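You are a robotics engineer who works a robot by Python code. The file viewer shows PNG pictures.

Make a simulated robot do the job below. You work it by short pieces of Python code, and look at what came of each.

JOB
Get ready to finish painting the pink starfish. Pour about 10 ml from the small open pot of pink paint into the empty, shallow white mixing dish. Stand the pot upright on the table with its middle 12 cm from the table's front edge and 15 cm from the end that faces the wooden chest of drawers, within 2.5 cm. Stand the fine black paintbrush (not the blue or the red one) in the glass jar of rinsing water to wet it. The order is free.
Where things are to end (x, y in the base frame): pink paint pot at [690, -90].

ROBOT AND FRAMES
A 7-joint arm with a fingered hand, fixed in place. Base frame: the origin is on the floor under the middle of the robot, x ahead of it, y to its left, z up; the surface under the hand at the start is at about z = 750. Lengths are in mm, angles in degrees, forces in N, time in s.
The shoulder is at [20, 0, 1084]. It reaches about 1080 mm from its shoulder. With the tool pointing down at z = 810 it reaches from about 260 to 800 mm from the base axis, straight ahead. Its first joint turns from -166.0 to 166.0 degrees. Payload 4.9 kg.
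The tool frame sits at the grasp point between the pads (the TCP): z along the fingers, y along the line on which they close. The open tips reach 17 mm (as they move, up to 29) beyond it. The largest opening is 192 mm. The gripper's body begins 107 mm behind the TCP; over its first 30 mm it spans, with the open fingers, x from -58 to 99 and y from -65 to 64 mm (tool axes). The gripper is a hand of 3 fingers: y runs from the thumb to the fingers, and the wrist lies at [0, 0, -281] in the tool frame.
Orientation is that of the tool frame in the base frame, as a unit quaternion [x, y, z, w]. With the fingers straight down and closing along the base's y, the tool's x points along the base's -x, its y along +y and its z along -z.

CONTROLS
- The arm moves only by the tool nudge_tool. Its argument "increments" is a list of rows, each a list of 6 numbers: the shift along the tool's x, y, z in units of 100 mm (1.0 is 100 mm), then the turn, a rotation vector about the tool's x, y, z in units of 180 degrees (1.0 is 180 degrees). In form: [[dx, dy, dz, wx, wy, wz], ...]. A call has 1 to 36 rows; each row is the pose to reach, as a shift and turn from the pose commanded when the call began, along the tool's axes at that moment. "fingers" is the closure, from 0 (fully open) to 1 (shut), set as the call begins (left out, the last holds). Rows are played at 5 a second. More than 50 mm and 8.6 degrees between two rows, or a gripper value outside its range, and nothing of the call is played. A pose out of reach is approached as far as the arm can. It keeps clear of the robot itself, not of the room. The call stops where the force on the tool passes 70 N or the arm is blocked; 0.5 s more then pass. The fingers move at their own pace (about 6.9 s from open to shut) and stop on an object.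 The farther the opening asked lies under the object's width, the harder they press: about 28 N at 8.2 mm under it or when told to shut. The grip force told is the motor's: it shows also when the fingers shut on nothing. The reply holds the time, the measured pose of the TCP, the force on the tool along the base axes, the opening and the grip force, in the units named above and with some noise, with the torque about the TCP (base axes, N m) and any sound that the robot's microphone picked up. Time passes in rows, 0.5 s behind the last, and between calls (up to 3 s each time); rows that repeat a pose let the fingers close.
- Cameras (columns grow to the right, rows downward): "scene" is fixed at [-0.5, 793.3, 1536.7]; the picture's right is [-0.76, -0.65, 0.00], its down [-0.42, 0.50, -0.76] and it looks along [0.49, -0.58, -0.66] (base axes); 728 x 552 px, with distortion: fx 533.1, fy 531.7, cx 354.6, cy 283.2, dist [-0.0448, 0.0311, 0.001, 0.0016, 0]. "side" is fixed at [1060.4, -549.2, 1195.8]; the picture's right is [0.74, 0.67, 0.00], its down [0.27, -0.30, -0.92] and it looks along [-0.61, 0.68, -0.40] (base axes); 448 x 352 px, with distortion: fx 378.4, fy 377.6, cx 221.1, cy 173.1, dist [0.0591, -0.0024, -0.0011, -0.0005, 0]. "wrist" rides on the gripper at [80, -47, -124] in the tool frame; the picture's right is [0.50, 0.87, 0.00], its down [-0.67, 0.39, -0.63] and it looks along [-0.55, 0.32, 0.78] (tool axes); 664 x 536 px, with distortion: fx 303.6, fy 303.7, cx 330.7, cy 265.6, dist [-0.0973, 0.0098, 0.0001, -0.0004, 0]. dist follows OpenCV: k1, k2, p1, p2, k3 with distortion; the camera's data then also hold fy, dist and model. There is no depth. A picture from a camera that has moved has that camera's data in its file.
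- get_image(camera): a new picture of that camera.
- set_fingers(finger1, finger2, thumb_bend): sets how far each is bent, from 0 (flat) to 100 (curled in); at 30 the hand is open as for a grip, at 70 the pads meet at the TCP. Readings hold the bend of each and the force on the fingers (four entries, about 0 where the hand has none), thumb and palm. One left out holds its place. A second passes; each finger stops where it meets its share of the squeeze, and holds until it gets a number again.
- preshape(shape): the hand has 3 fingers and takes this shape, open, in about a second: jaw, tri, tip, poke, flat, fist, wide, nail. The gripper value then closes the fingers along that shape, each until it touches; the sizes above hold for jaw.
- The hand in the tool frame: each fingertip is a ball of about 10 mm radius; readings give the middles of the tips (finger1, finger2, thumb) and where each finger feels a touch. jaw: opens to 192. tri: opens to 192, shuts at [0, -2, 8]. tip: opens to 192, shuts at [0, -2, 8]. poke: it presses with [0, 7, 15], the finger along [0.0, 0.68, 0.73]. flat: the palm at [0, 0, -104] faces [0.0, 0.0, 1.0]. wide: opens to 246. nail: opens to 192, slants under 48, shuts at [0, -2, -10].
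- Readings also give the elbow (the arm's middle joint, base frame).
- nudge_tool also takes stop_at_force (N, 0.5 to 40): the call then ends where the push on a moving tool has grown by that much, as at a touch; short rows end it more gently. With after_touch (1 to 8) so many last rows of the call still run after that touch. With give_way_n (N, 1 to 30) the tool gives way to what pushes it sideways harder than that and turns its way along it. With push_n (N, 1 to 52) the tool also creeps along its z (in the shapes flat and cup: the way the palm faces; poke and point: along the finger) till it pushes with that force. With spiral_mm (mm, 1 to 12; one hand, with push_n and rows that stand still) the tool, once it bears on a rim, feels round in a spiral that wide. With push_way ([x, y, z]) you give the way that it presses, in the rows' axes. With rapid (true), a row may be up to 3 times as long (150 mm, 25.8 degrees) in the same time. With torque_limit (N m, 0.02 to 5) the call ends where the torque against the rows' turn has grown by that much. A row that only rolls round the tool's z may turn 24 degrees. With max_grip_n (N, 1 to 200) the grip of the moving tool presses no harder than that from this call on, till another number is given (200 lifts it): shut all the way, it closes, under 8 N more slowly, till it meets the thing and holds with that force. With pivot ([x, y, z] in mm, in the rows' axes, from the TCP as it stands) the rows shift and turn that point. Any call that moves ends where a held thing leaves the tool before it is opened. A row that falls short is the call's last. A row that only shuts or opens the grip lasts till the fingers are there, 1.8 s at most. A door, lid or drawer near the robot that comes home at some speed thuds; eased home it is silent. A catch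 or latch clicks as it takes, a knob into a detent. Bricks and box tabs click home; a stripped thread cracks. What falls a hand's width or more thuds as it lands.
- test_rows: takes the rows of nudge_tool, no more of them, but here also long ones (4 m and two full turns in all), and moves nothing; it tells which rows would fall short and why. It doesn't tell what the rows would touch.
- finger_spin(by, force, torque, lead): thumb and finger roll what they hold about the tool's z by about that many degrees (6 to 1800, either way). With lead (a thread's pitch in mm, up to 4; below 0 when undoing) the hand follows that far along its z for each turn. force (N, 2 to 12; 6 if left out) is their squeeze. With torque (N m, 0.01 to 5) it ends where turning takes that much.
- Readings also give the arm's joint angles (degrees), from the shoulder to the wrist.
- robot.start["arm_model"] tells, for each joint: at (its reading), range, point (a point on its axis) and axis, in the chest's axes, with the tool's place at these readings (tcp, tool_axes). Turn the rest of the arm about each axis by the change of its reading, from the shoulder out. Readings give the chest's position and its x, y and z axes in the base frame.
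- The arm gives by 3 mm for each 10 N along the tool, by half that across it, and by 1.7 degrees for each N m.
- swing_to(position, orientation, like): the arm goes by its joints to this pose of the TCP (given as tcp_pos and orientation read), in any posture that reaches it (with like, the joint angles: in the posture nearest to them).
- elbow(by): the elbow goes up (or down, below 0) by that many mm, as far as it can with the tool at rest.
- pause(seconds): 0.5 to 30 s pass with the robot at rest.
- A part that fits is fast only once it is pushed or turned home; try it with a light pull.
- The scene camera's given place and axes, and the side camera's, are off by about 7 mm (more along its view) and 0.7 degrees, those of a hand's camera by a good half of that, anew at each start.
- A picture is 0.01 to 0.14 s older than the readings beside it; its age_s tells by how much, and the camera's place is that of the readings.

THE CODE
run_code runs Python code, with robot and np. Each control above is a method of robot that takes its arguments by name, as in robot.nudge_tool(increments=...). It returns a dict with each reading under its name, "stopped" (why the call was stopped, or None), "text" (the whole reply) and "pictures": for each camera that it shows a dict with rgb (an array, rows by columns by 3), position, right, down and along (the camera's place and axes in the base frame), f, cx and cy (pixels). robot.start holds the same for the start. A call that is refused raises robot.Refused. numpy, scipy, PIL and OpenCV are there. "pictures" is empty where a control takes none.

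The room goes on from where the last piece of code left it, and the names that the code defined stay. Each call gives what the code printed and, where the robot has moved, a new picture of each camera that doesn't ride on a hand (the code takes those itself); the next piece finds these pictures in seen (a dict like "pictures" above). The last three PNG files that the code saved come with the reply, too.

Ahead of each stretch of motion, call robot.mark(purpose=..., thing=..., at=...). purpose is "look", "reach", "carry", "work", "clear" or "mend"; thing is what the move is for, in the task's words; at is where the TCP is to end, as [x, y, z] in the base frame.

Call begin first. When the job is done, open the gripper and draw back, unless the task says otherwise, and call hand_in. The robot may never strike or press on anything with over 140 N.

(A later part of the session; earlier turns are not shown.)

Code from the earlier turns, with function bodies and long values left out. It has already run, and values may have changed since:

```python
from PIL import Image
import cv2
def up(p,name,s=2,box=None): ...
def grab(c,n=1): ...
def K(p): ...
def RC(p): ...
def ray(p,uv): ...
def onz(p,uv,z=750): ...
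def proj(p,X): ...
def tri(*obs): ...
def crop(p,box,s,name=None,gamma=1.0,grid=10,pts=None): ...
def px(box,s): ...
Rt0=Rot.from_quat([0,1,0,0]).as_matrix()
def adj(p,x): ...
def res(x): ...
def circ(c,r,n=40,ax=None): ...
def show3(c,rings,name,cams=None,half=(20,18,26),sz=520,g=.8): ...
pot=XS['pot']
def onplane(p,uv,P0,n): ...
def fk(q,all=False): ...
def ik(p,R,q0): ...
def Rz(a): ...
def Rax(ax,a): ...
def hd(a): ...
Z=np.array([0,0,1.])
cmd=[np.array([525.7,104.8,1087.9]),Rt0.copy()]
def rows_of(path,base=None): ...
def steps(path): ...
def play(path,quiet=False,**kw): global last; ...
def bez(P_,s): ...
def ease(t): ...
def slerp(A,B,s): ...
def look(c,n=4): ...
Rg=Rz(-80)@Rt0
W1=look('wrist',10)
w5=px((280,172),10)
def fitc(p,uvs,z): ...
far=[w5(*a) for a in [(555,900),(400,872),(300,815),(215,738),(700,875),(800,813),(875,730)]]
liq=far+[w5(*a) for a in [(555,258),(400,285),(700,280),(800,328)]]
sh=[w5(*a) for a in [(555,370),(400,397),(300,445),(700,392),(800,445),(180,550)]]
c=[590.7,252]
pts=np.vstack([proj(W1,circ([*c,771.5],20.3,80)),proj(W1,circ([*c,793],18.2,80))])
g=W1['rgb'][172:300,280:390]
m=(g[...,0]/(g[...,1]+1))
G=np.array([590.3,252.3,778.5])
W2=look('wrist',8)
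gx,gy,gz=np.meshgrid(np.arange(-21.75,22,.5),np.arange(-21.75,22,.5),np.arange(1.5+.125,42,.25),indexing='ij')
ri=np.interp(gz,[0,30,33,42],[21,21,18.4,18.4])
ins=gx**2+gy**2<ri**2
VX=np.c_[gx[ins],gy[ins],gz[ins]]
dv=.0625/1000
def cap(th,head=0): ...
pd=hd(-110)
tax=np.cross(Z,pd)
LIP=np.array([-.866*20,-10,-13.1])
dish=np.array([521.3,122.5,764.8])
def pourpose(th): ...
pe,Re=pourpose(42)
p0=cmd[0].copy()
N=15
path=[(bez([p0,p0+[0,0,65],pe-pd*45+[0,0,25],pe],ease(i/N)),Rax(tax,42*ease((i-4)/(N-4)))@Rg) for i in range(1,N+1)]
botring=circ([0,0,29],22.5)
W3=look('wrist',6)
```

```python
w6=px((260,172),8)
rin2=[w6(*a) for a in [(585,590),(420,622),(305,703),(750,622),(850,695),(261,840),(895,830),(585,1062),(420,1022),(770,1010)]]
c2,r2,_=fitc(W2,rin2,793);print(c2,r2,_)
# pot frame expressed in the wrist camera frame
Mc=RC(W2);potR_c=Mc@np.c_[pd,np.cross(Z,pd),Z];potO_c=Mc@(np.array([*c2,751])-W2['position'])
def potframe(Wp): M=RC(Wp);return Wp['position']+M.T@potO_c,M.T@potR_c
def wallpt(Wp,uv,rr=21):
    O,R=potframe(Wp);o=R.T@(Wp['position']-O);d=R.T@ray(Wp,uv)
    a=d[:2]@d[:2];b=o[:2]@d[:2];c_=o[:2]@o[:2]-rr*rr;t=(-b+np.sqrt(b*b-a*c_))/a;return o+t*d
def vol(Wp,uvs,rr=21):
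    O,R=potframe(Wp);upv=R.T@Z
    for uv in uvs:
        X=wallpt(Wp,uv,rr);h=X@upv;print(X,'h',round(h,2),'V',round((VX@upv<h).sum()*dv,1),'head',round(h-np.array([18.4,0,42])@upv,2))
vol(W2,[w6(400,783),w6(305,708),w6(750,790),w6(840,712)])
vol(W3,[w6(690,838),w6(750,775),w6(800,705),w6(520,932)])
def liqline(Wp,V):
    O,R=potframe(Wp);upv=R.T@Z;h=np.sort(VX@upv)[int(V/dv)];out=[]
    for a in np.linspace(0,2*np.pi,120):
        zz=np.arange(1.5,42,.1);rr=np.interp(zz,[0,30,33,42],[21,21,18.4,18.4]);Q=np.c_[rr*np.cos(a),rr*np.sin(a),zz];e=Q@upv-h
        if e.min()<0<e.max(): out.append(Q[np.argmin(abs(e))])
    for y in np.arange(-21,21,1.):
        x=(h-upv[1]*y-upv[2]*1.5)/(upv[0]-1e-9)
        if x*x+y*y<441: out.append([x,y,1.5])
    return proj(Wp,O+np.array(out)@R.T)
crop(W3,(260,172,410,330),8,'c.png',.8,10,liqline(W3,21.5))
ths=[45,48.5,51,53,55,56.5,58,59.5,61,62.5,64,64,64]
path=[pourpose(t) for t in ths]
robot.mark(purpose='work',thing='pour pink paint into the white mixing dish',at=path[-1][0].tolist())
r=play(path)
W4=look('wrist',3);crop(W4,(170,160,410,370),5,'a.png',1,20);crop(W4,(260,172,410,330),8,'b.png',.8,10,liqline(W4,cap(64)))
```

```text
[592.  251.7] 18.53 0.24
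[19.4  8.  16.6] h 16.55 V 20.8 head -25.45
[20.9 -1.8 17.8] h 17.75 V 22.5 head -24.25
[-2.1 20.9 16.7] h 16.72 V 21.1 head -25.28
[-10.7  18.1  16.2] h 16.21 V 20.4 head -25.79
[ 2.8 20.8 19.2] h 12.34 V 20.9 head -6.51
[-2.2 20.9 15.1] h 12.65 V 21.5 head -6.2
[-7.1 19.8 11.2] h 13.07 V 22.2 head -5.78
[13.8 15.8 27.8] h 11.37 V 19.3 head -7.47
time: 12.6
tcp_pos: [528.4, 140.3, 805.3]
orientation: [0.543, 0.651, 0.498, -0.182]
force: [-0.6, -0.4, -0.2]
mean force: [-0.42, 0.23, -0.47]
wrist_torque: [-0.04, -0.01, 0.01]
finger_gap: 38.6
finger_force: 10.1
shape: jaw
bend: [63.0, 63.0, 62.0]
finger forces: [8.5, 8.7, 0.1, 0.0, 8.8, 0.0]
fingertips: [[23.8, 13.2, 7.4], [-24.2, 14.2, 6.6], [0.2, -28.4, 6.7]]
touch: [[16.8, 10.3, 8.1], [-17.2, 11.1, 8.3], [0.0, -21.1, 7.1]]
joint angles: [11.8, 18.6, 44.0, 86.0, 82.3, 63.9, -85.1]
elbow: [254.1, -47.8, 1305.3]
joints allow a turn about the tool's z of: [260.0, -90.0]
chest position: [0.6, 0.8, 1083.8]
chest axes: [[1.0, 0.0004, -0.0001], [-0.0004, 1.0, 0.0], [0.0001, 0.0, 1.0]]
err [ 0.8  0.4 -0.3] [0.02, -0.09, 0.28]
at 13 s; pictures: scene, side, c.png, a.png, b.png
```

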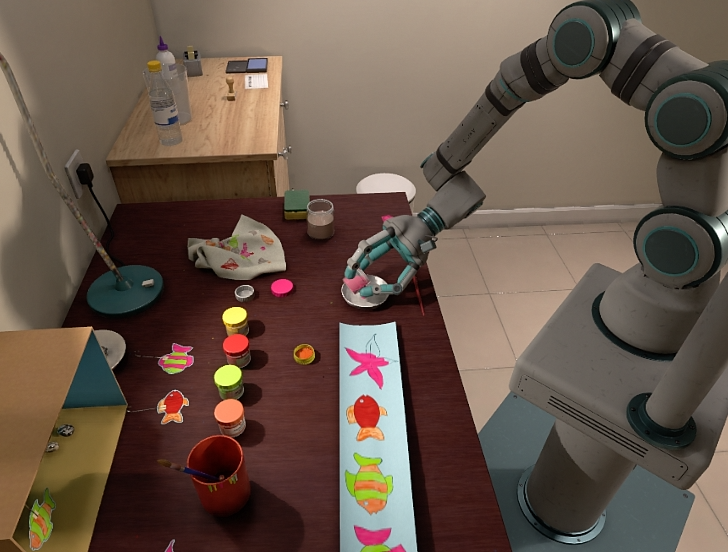

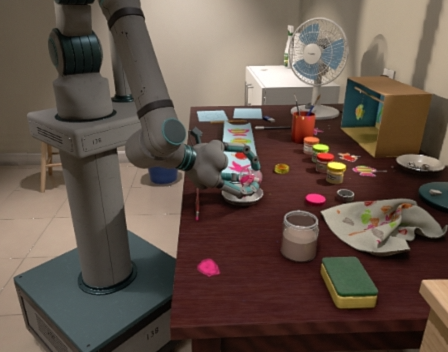

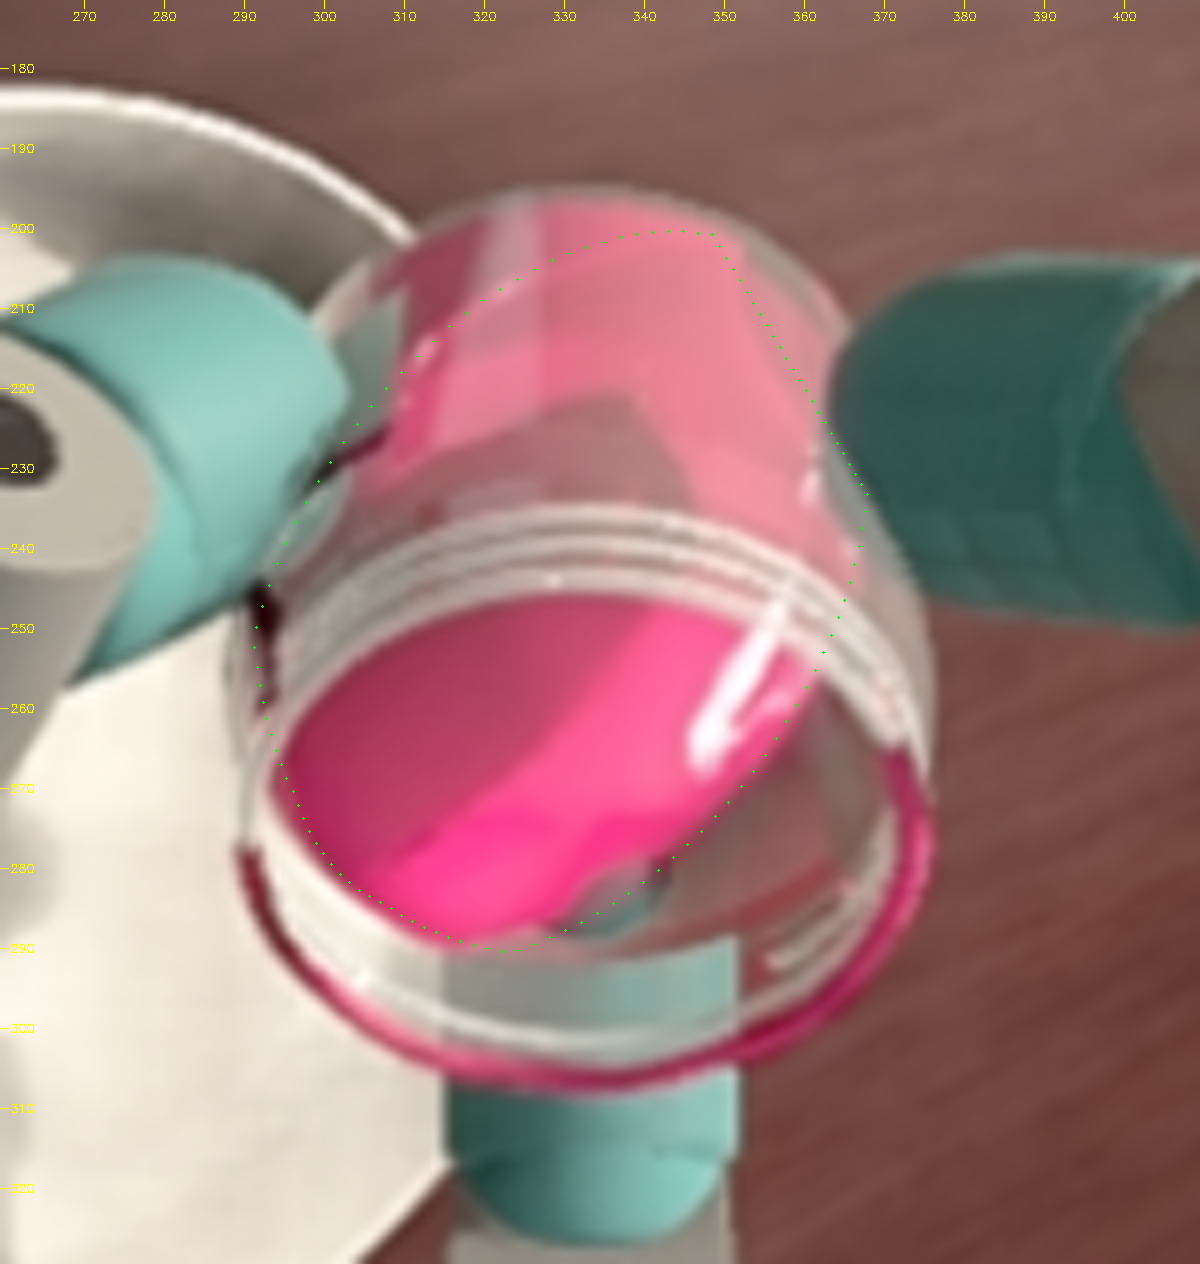

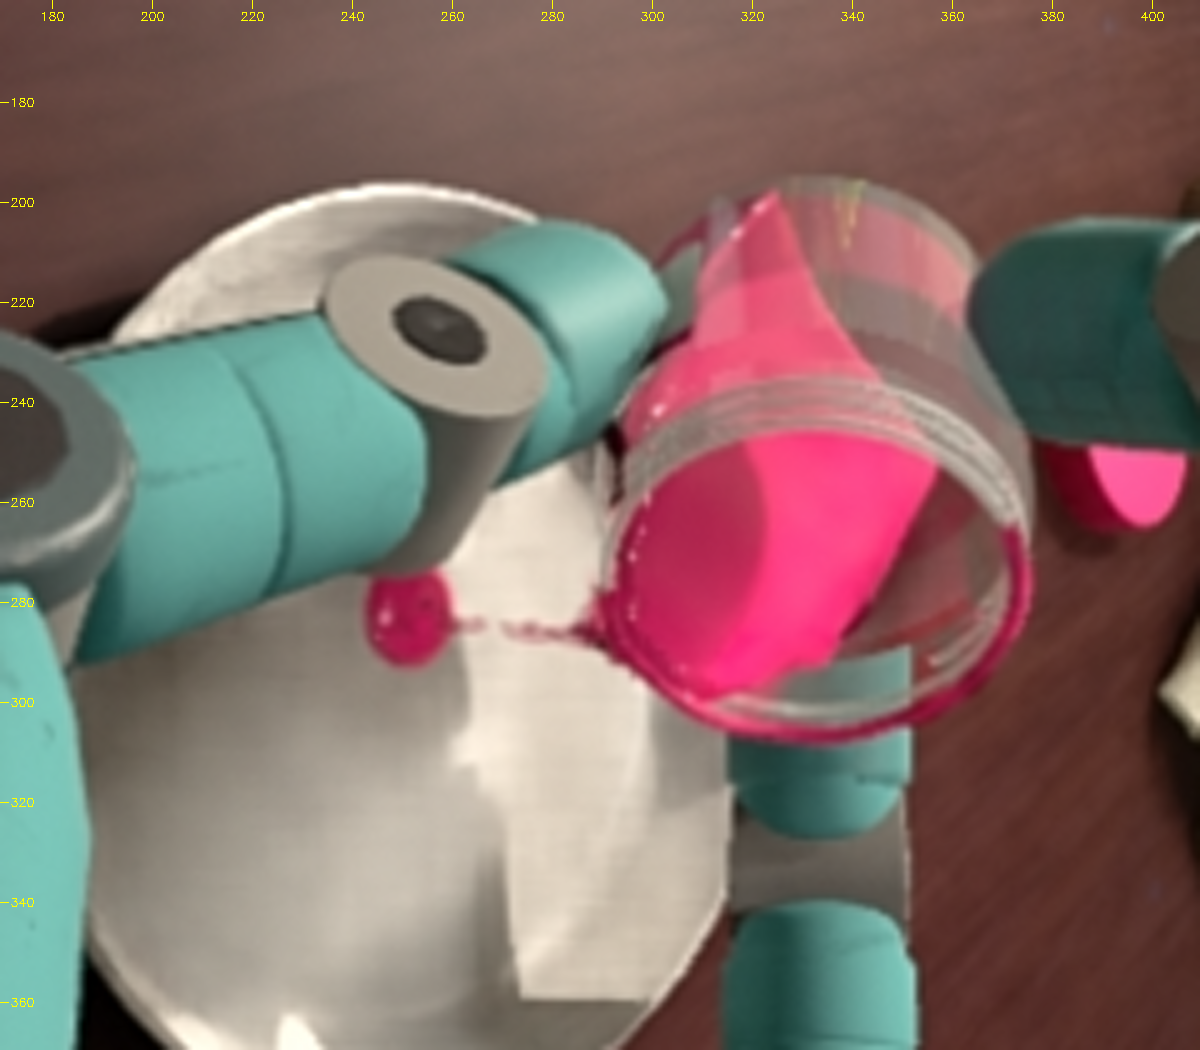

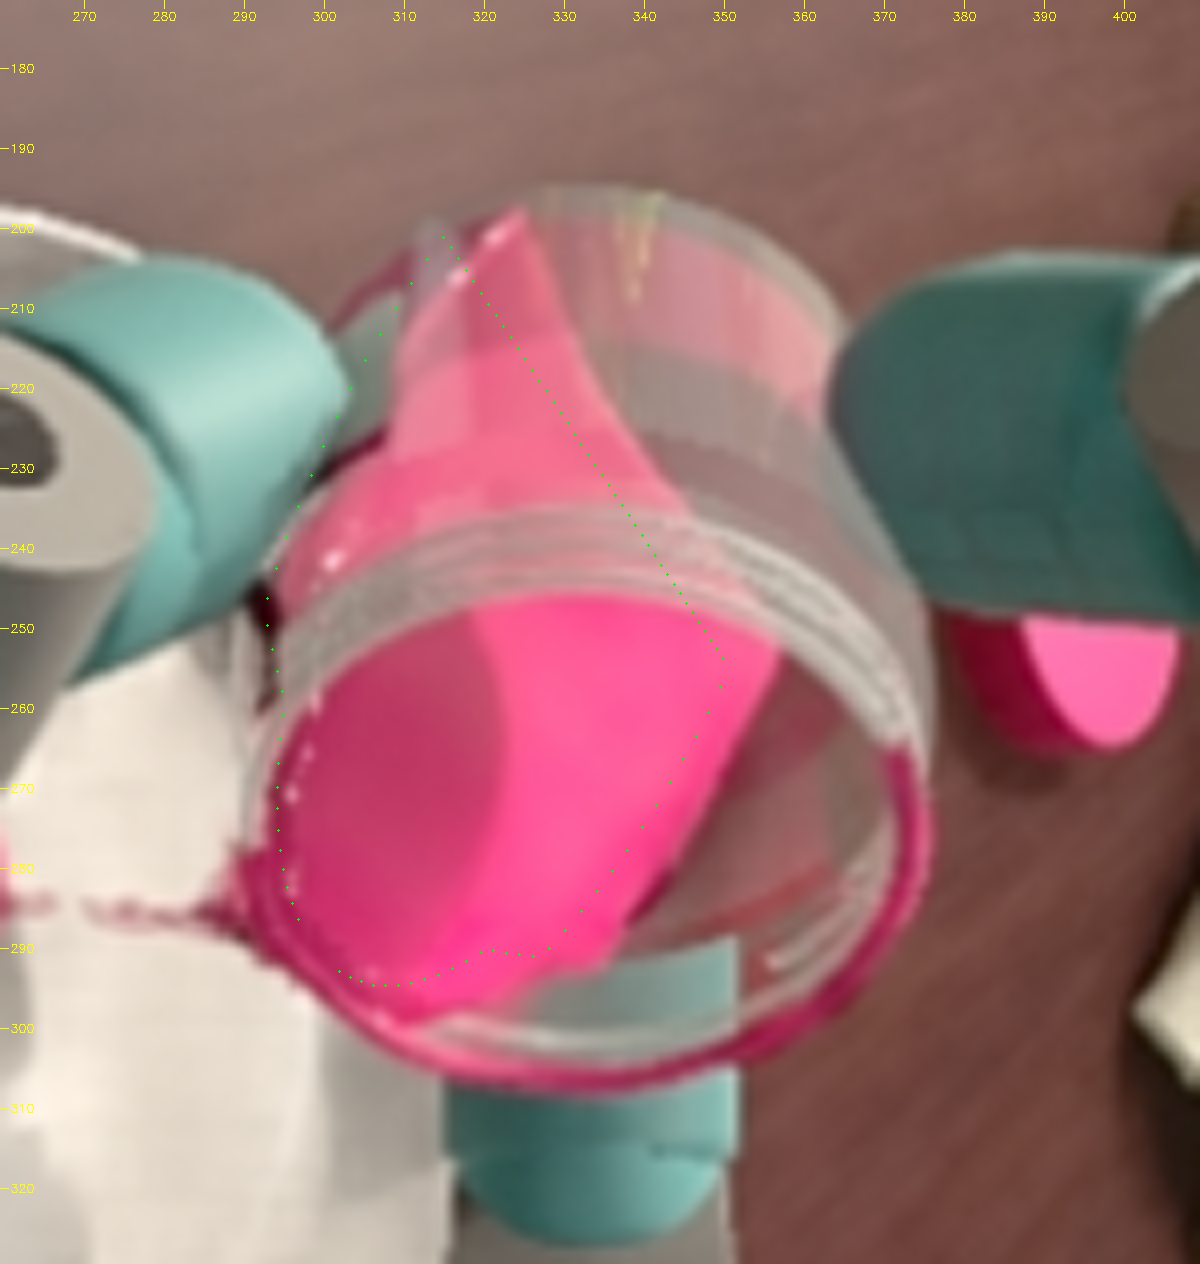

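```python
def edge(Wp,v,u0=318,u1=366):
    row=Wp['rgb'][v,u0:u1].astype(float);m=row[:,0]-row[:,1]
    g=-(m[2:]-m[:-2]);i=int(np.argmax(g));i=min(max(i,1),len(g)-2)
    a,b,c_=g[i-1:i+2];return (u0+i+1+.5*(a-c_)/(a-2*b+c_),v)
def gauge(Wp):
    O,R=potframe(Wp);upv=R.T@Z;H=VX@upv;out=[];hs=[]
    for v in (258,262,266,270):
        X=wallpt(Wp,edge(Wp,v,330));out.append(round((H<X@upv).sum()*dv,1));hs.append(X@upv-np.array([18.4,0,42])@upv)
    o2=[]
    for v in (218,222,226,230):
        uv=edge(Wp,v,314,352);o=R.T@(Wp['position']-O);d=R.T@ray(Wp,uv);X=o+d*(1.5-o[2])/d[2];o2.append(round((H<X@upv).sum()*dv,1))
    print('tilt',round(np.degrees(np.arccos(upv[2])),1),'wall',np.array(out),'floor',np.array(o2),'head',round(np.median(hs),2))
    return np.median(out)
gauge(W3);gauge(W4)
W5=look('wrist',3);gauge(W5);crop(W5,(170,160,410,370),5,'a.png',1,20)
```

```text
tilt 42.1 wall [ 6.9  7.9 10.8 21. ] floor [3.6 1.4 2.6 2. ] head -14.31
tilt 64.1 wall [21.9 21.1 20.6 20.4] floor [18.7 18.9 18.8 19.2] head 4.3
tilt 64.1 wall [19.7 18.8 18.4 17.9] floor [18.1 18.3 18.  17.5] head 2.97
at 16 s; pictures: a.png
```

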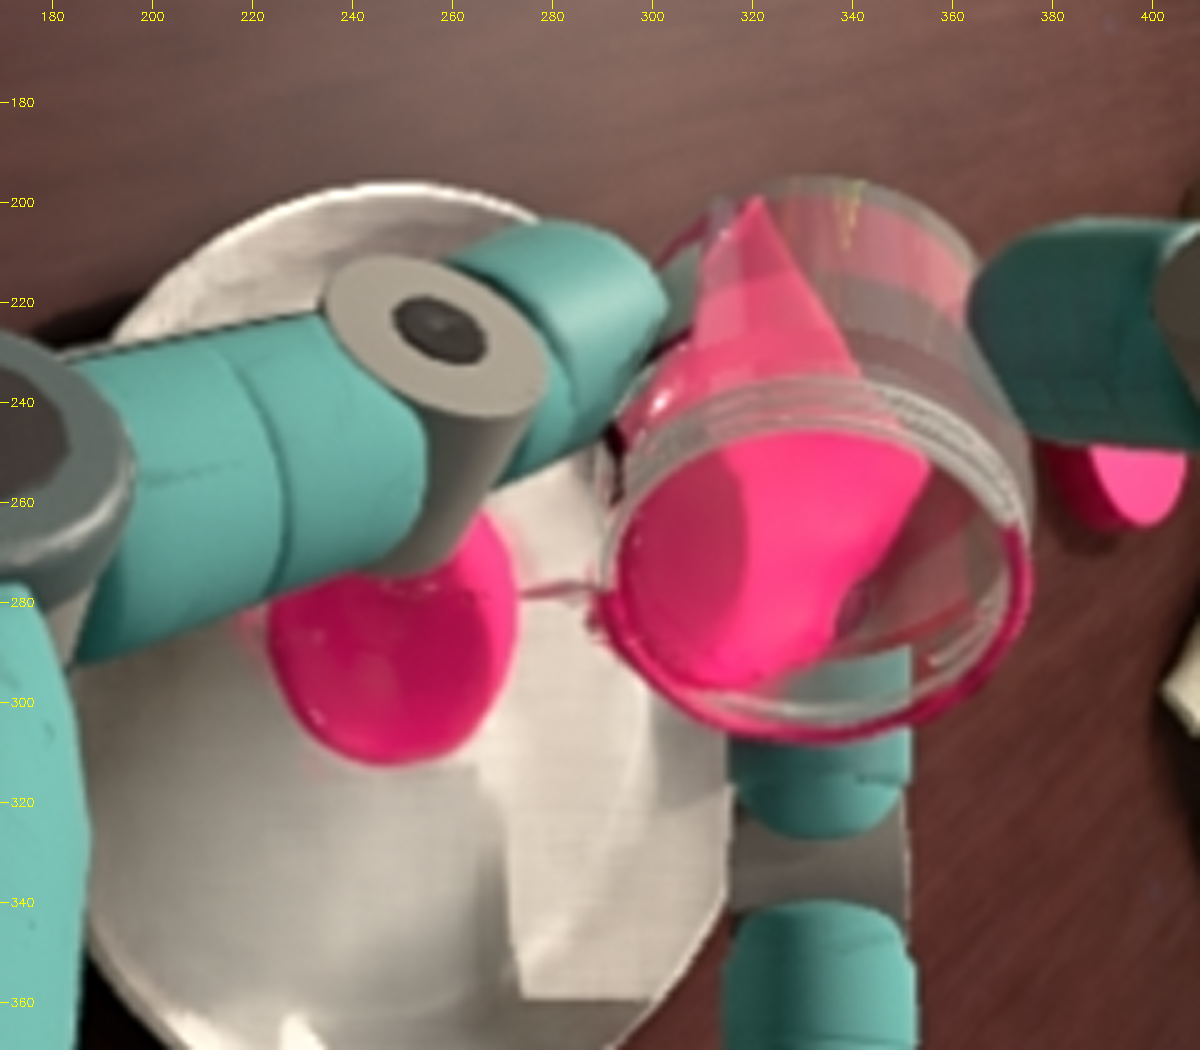

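```python
def hit(Wp,uv):
    O,R=potframe(Wp);X=wallpt(Wp,uv)
    if X[2]<1.5:
        o=R.T@(Wp['position']-O);d=R.T@ray(Wp,uv);X=o+d*(1.5-o[2])/d[2]
    return X
def gauge(Wp):
    O,R=potframe(Wp);upv=R.T@Z;H=VX@upv
    hs=[hit(Wp,edge(Wp,v,328))@upv for v in (250,254,260,263,266,269)]+[hit(Wp,edge(Wp,v,314,352))@upv for v in (222,226,230)]
    out=np.array([(H<h).sum()*dv for h in hs])
    print('tilt',round(np.degrees(np.arccos(upv[2])),1),out,'med',round(np.median(out),1),'head',round(np.median(hs)-np.array([18.4,0,42])@upv,2))
    return np.median(out)
gauge(W5);gauge(look('wrist',2))
path=[pourpose(t) for t in (66,68,70,71.5,72.5,73.3,74,74.5,75)]
robot.mark(purpose='work',thing='pour pink paint into the white mixing dish',at=path[-1][0].tolist())
r=play(path,quiet=True);log=[]
for k in range(7):
    Wk=look('wrist',2);V=gauge(Wk);log.append((r['time'],V,Wk));print(r['time'])
    if V<=11.7: break
    r=robot.pause(seconds=float(np.clip((V-11.5)/1.3,.5,1.5)))
path=[pourpose(t) for t in (71,64,57,51,46,43,42)]
robot.mark(purpose='work',thing='tip the pink paint pot back over the dish',at=path[-1][0].tolist())
r=play(path)
W6=look('wrist',4);crop(log[-1][2],(170,160,410,370),5,'a.png',1,20,liqline(log[-1][2],11.5));crop(W6,(170,160,410,370),5,'b.png',1,20);crop(W6,(260,172,410,330),8,'c.png',.8,10,liqline(W6,11.3))
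```

```text
tilt 64.1 [18.7 20.  19.  18.6 18.4 18.  18.3 18.  17.5] med 18.4 head 2.87
tilt 64.1 [18.7 19.5 18.4 17.3 16.9 16.8 16.8 17.1 17.1] med 17.1 head 2.06
err [-1.2 -0.1 -1. ] [0.03, 0.16, 0.35]
tilt 75.2 [14.3 15.7 15.5 14.9 14.  13.6 14.2 14.4 14.3] med 14.4 head 5.11
20.8
tilt 75.1 [12.5 14.  13.  12.3 11.7 11.6 12.2 12.5 12.7] med 12.5 head 3.85
22.4
tilt 75.1 [12.2 12.5 12.  11.8 11.5 11.4 12.1 12.2 12.4] med 12.1 head 3.6
23.2
tilt 75.1 [12.3 12.4 11.5 11.9 11.6 11.4 11.8 11.  11. ] med 11.6 head 3.29
23.8
time: 25.5
tcp_pos: [529.3, 143.4, 809.6]
orientation: [0.599, 0.715, 0.34, -0.122]
force: [0.6, 0.7, -1.3]
wrist_torque: [-0.02, -0.04, 0.02]
finger_gap: 38.6
finger_force: 9.9
shape: jaw
bend: [63.0, 63.0, 62.0]
finger forces: [8.5, 8.7, 0.0, 0.0, 8.7, 0.1]
fingertips: [[23.8, 13.2, 7.4], [-24.2, 14.2, 6.6], [0.2, -28.4, 6.7]]
touch: [[17.3, 10.3, 8.1], [-17.4, 11.0, 7.5], [-0.5, -20.9, 7.1]]
joint angles: [0.7, 10.2, 36.7, 93.2, 64.6, 44.5, -60.9]
elbow: [212.5, -2.6, 1355.8]
joints allow a turn about the tool's z of: [230.0, -120.0]
chest position: [0.6, 0.8, 1083.8]
chest axes: [[1.0, 0.0004, -0.0001], [-0.0004, 1.0, 0.0], [0.0001, 0.0, 1.0]]
err [ 0.6  0.6 -0.3] [0.25, -0.31, 0.01]
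at 26 s; pictures: scene, side, a.png, b.png, c.png
```

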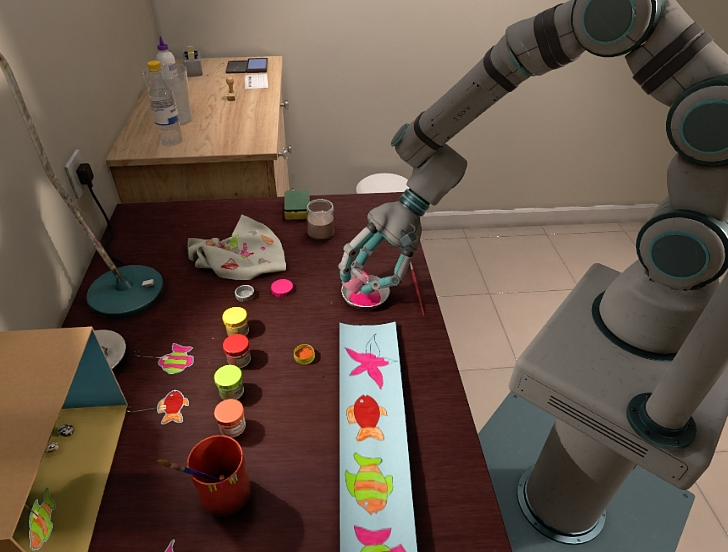

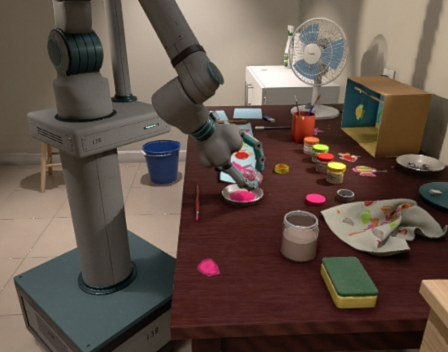

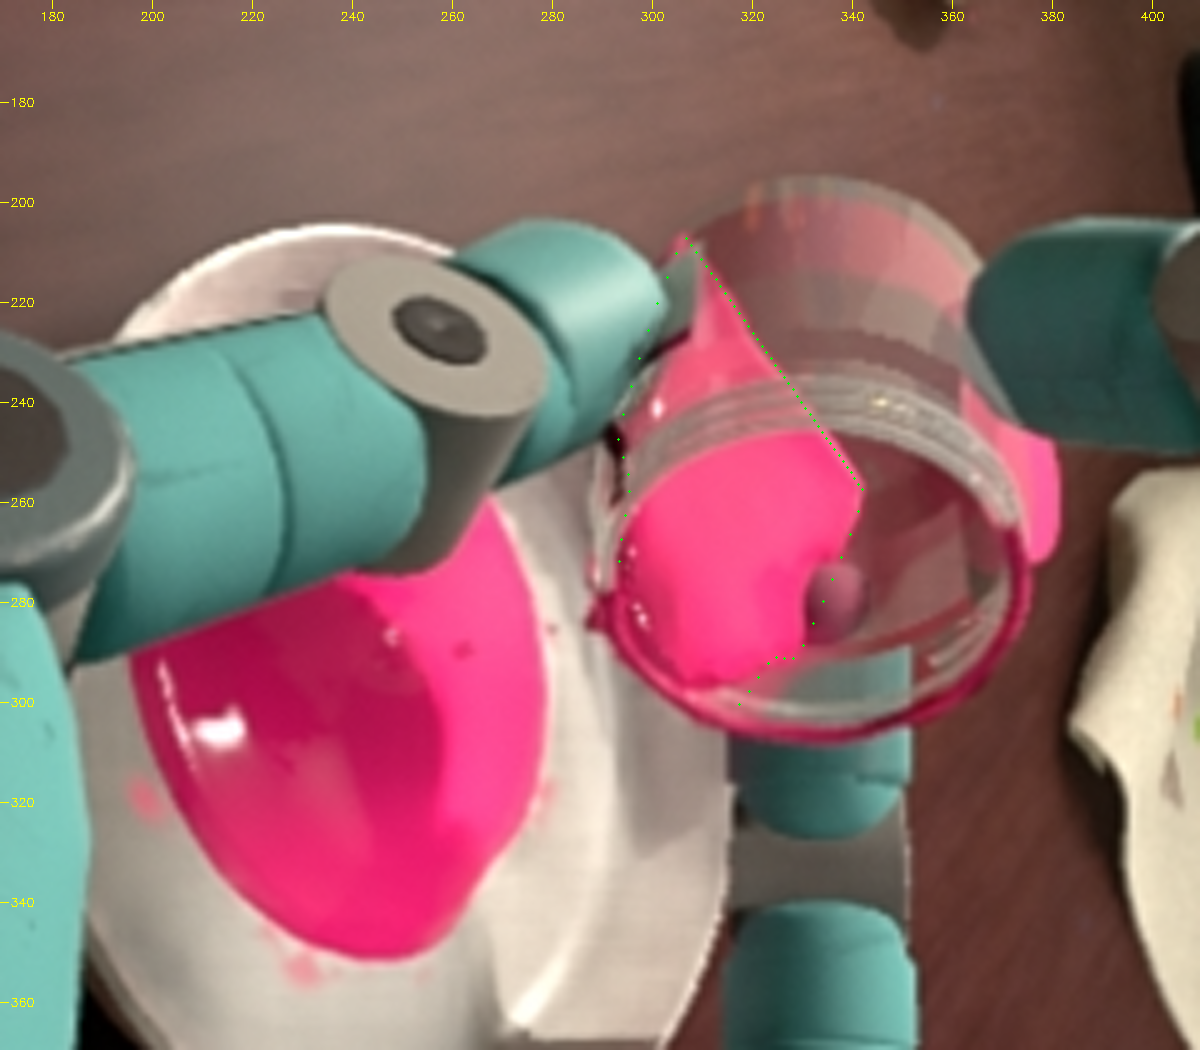

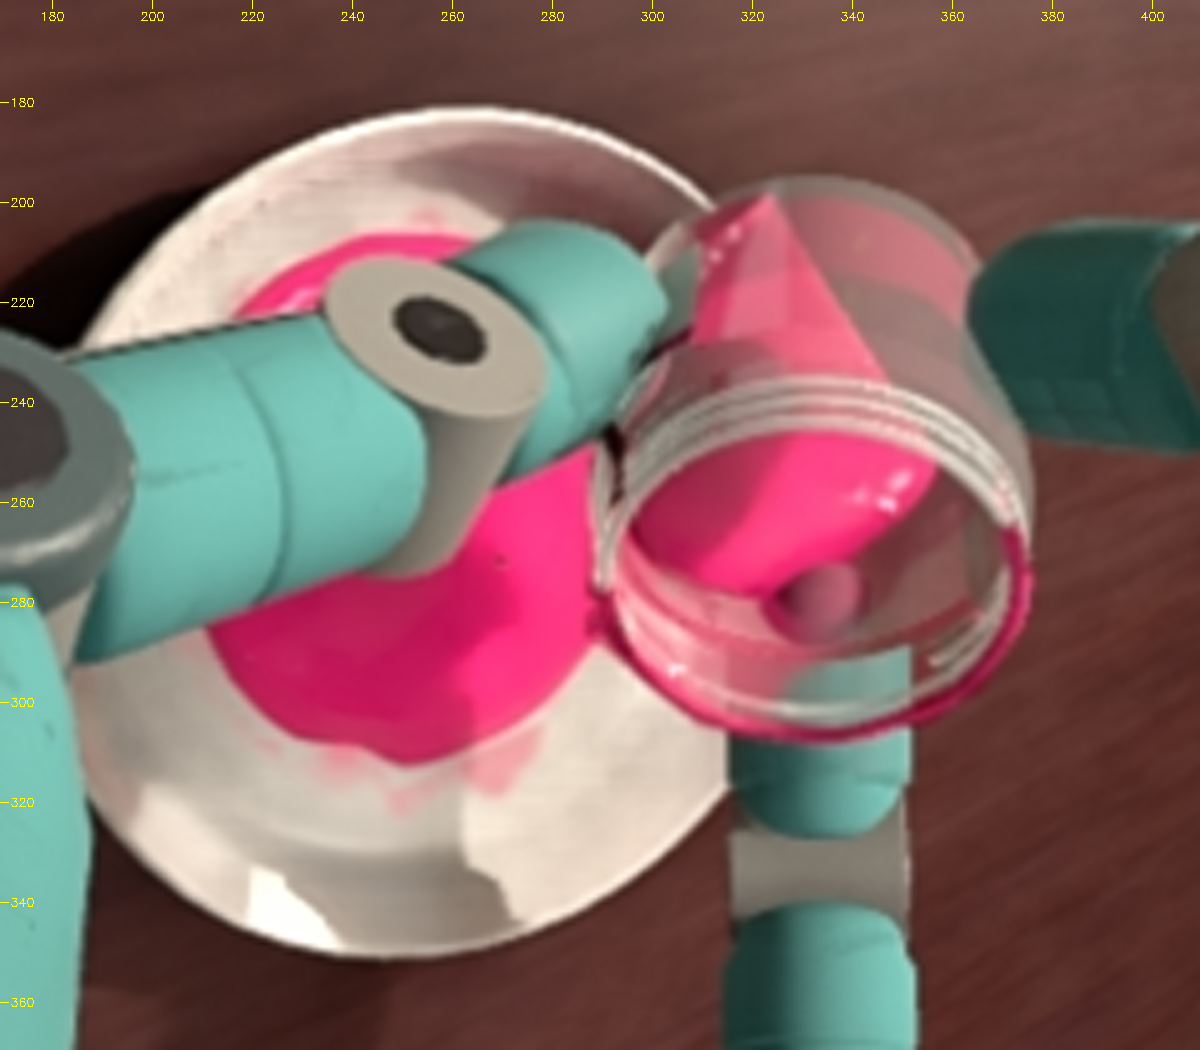

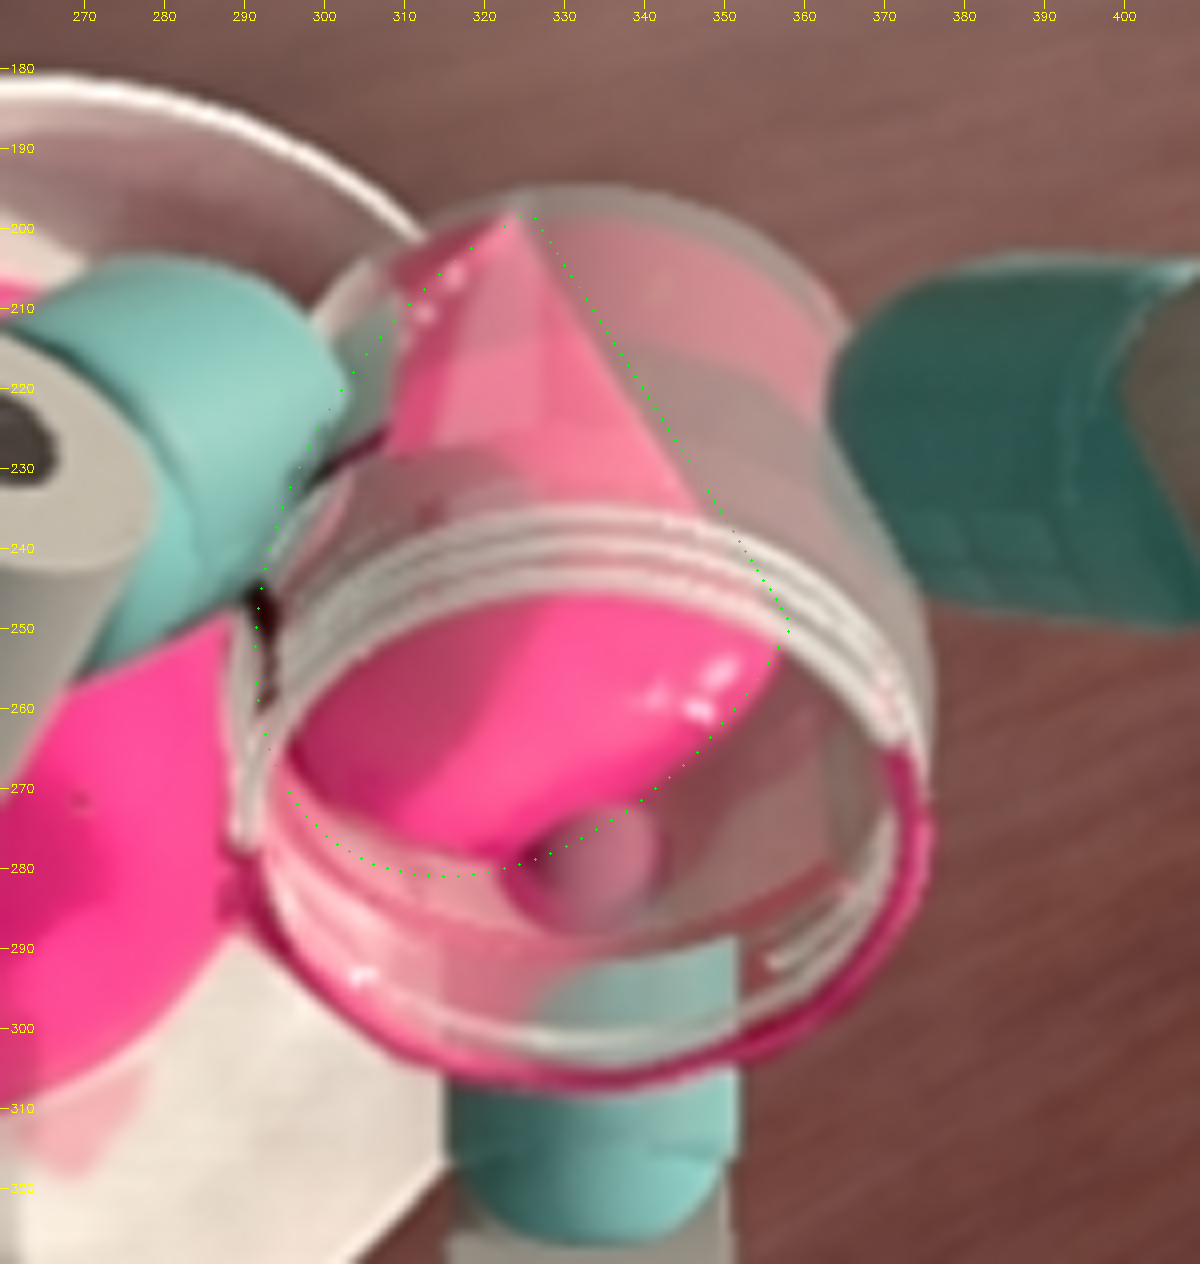

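```python
W7=look('wrist',4);gauge(W7)
Rp=Rz(-50)@Rt0;Pp=np.array([689,-89.5,779.0]);p0,R0=cmd[0].copy(),cmd[1].copy()
N=19
path=[(bez([p0,p0+[5,-15,35],Pp+[-45,25,70],Pp+[0,0,45],Pp],ease(i/N)),Rz(30*ease((i-2)/12))@Rax(tax,42*(1-ease(i/9)))@Rg) for i in range(1,N+1)]
print([round((p+botring@R.T)[:,2].min()) for p,R in path],steps(path))
print(robot.test_rows(increments=rows_of(path))['text'])
robot.mark(purpose='carry',thing='pink paint pot',at=Pp.tolist())
r=play(path)
W8=look('wrist',6);crop(W8,(0,0,664,536),2,'a.png',1,50);crop(W8,(260,172,410,330),8,'b.png',.8,10,liqline(W8,11.0))
```

```text
tilt 42.4 [ 9.4 11.3 11.8 11.5 11.  10.2 10.  10.2 10.2] med 10.2 head -13.35
[774, 777, 782, 788, 794, 800, 805, 807, 807, 804, 799, 793, 785, 777, 769, 761, 755, 751, 750] (np.float64(34.459234315609876), np.float64(7.393756320459031))
every row is in reach
fingertips at the last pose, as now bent (base frame): [[683.0, -63.0, 772.0], [715.0, -99.0, 772.0], [667.0, -107.0, 772.0]]
time: 30.5
tcp_pos: [689.5, -89.3, 779.4]
orientation: [0.422, 0.907, -0.001, 0.0]
force: [-0.7, 0.0, 0.0]
wrist_torque: [-0.01, 0.01, 0.0]
finger_gap: 38.6
finger_force: 9.7
shape: jaw
bend: [63.0, 63.0, 62.0]
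finger forces: [8.4, 8.6, 0.0, 0.0, 8.8, 0.0]
fingertips: [[23.8, 13.2, 7.4], [-24.2, 14.2, 6.6], [0.2, -28.4, 6.7]]
touch: [[17.3, 10.7, 8.3], [-17.6, 11.7, 7.9], [-1.1, -21.1, 7.2]]
joint angles: [1.7, 43.2, 18.3, 63.0, -0.2, 55.4, -41.7]
elbow: [321.0, -8.9, 1269.9]
joints allow a turn about the tool's z of: [210.0, -130.0]
chest position: [0.6, 0.8, 1083.8]
chest axes: [[1.0, 0.0004, -0.0001], [-0.0004, 1.0, 0.0], [0.0001, 0.0, 1.0]]
err [0.5 0.2 0.4] [-0.1, 0.05, 0.1]
at 31 s; pictures: scene, side, a.png, b.png
```

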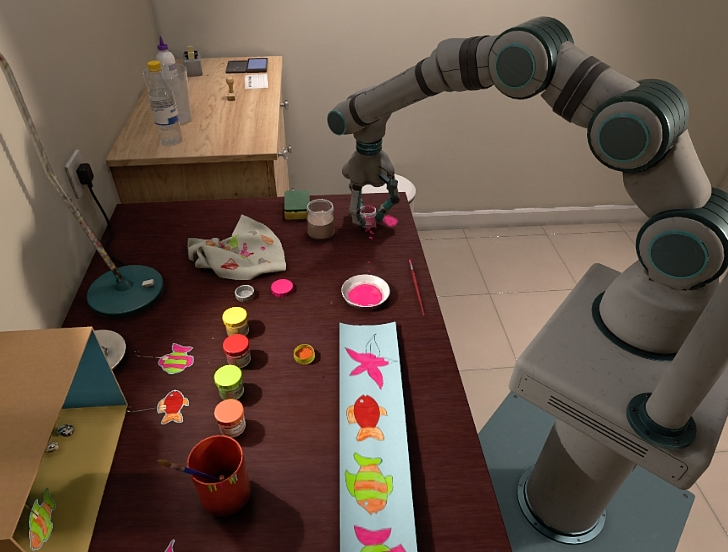

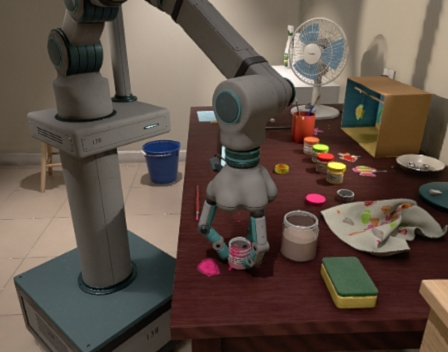

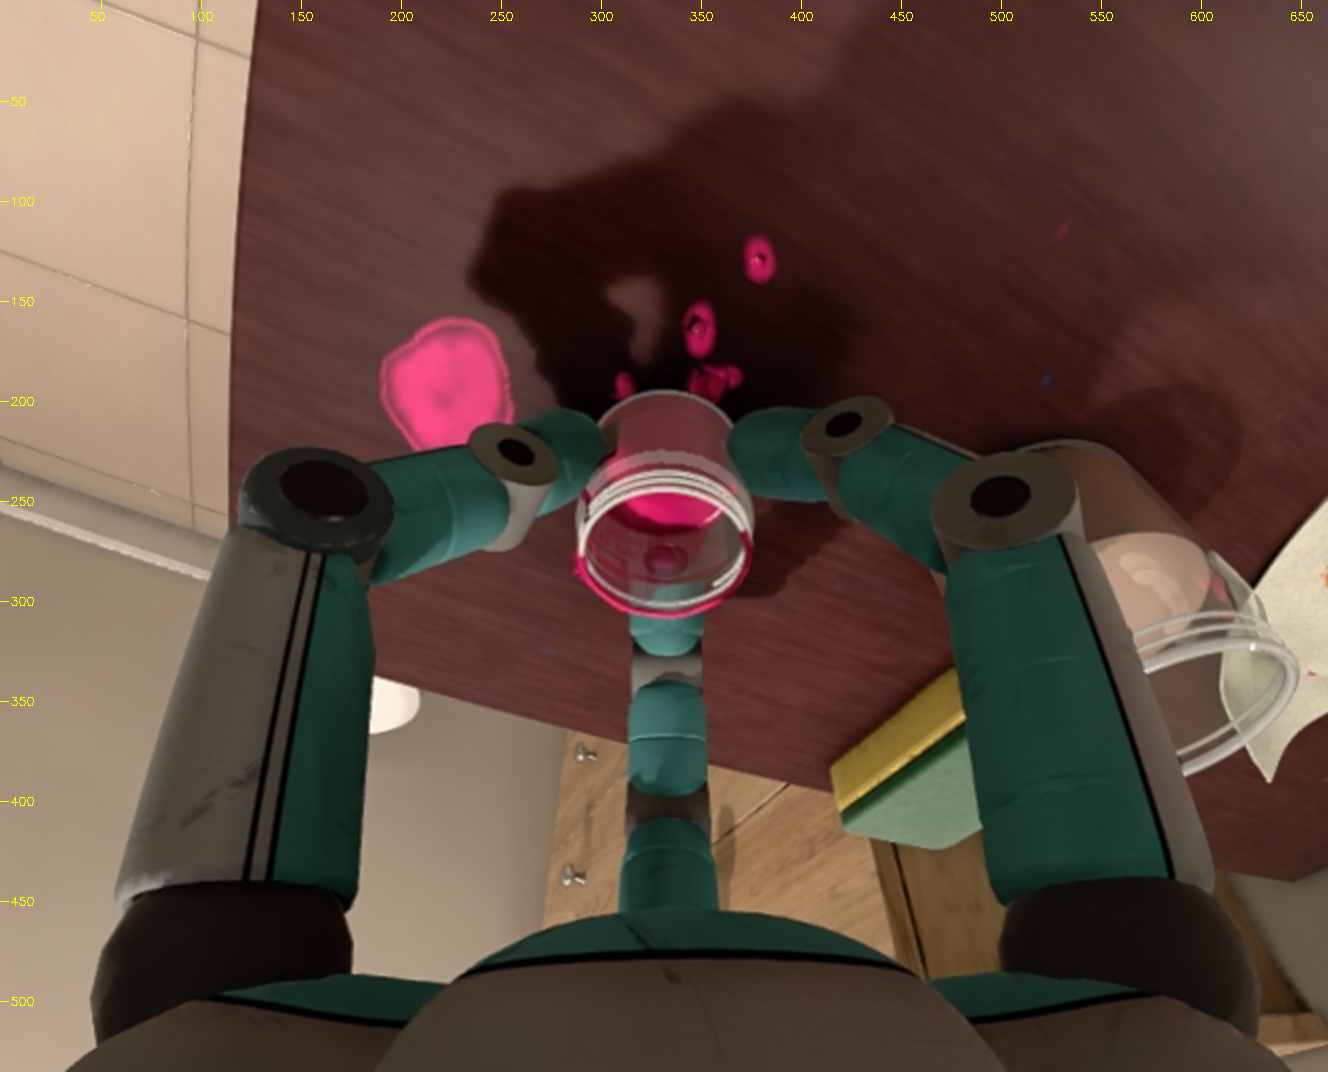

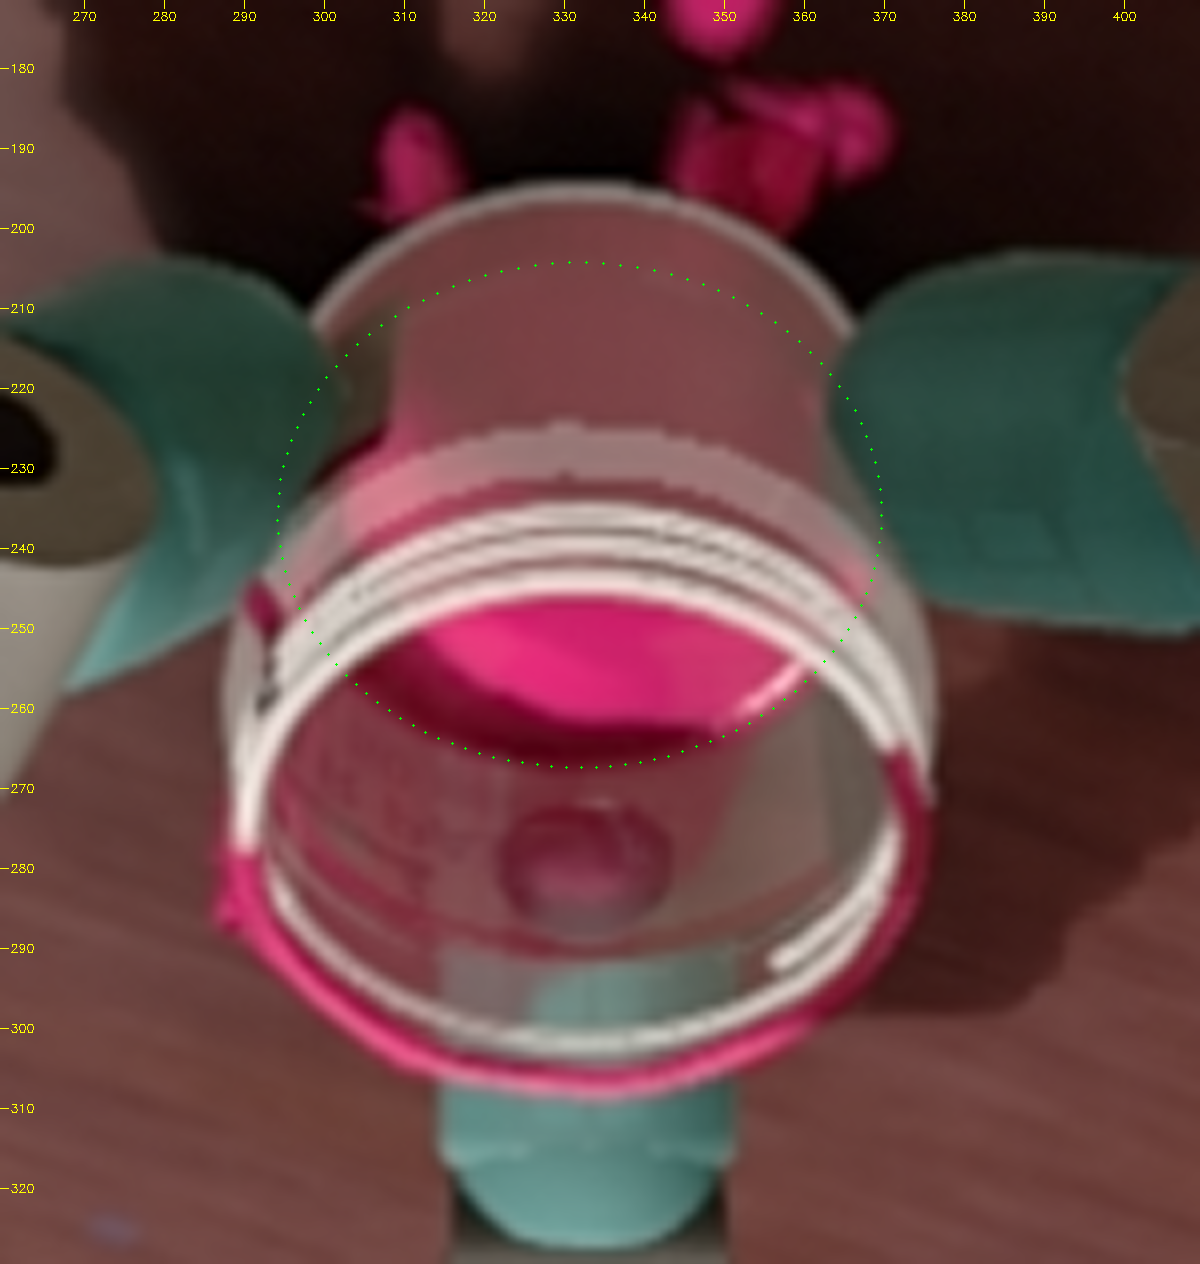

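```python
W9=look('wrist',6);S9=look('scene',6);D9=look('side',6)
crop(W9,(260,100,410,320),6,'a.png',.7,10,liqline(W9,10.5))
crop(S9,(300,190,430,325),8,'b.png',.7)
crop(D9,(190,175,290,285),9,'c.png',.7)
for uv in [(380,118),(380,141),(371,130),(388,130),(350,150),(350,178),(341,164),(358,164)]: print(onz(W9,uv,751))
print(onz(W9,(254/2,60/2),751),onz(W9,(230/2,480/2),751),onz(W9,(400/2,688/2),751),onz(W9,(800/2,790/2),751))
```

```text
[641.3 -47.3 751. ]
[651.8 -50.1 751. ]
[645.2 -52.9 751. ]
[647.9 -45.1 751. ]
[651.1 -65.4 751. ]
[665.3 -70.  751. ]
[656.5 -72.  751. ]
[659.4 -63.8 751. ]
[ 566.7 -137.3  751. ] [ 651.2 -221.7  751. ] [ 760.2 -232.8  751. ] [902.3 -91.5 751. ]
at 31 s; pictures: a.png, b.png, c.png
```

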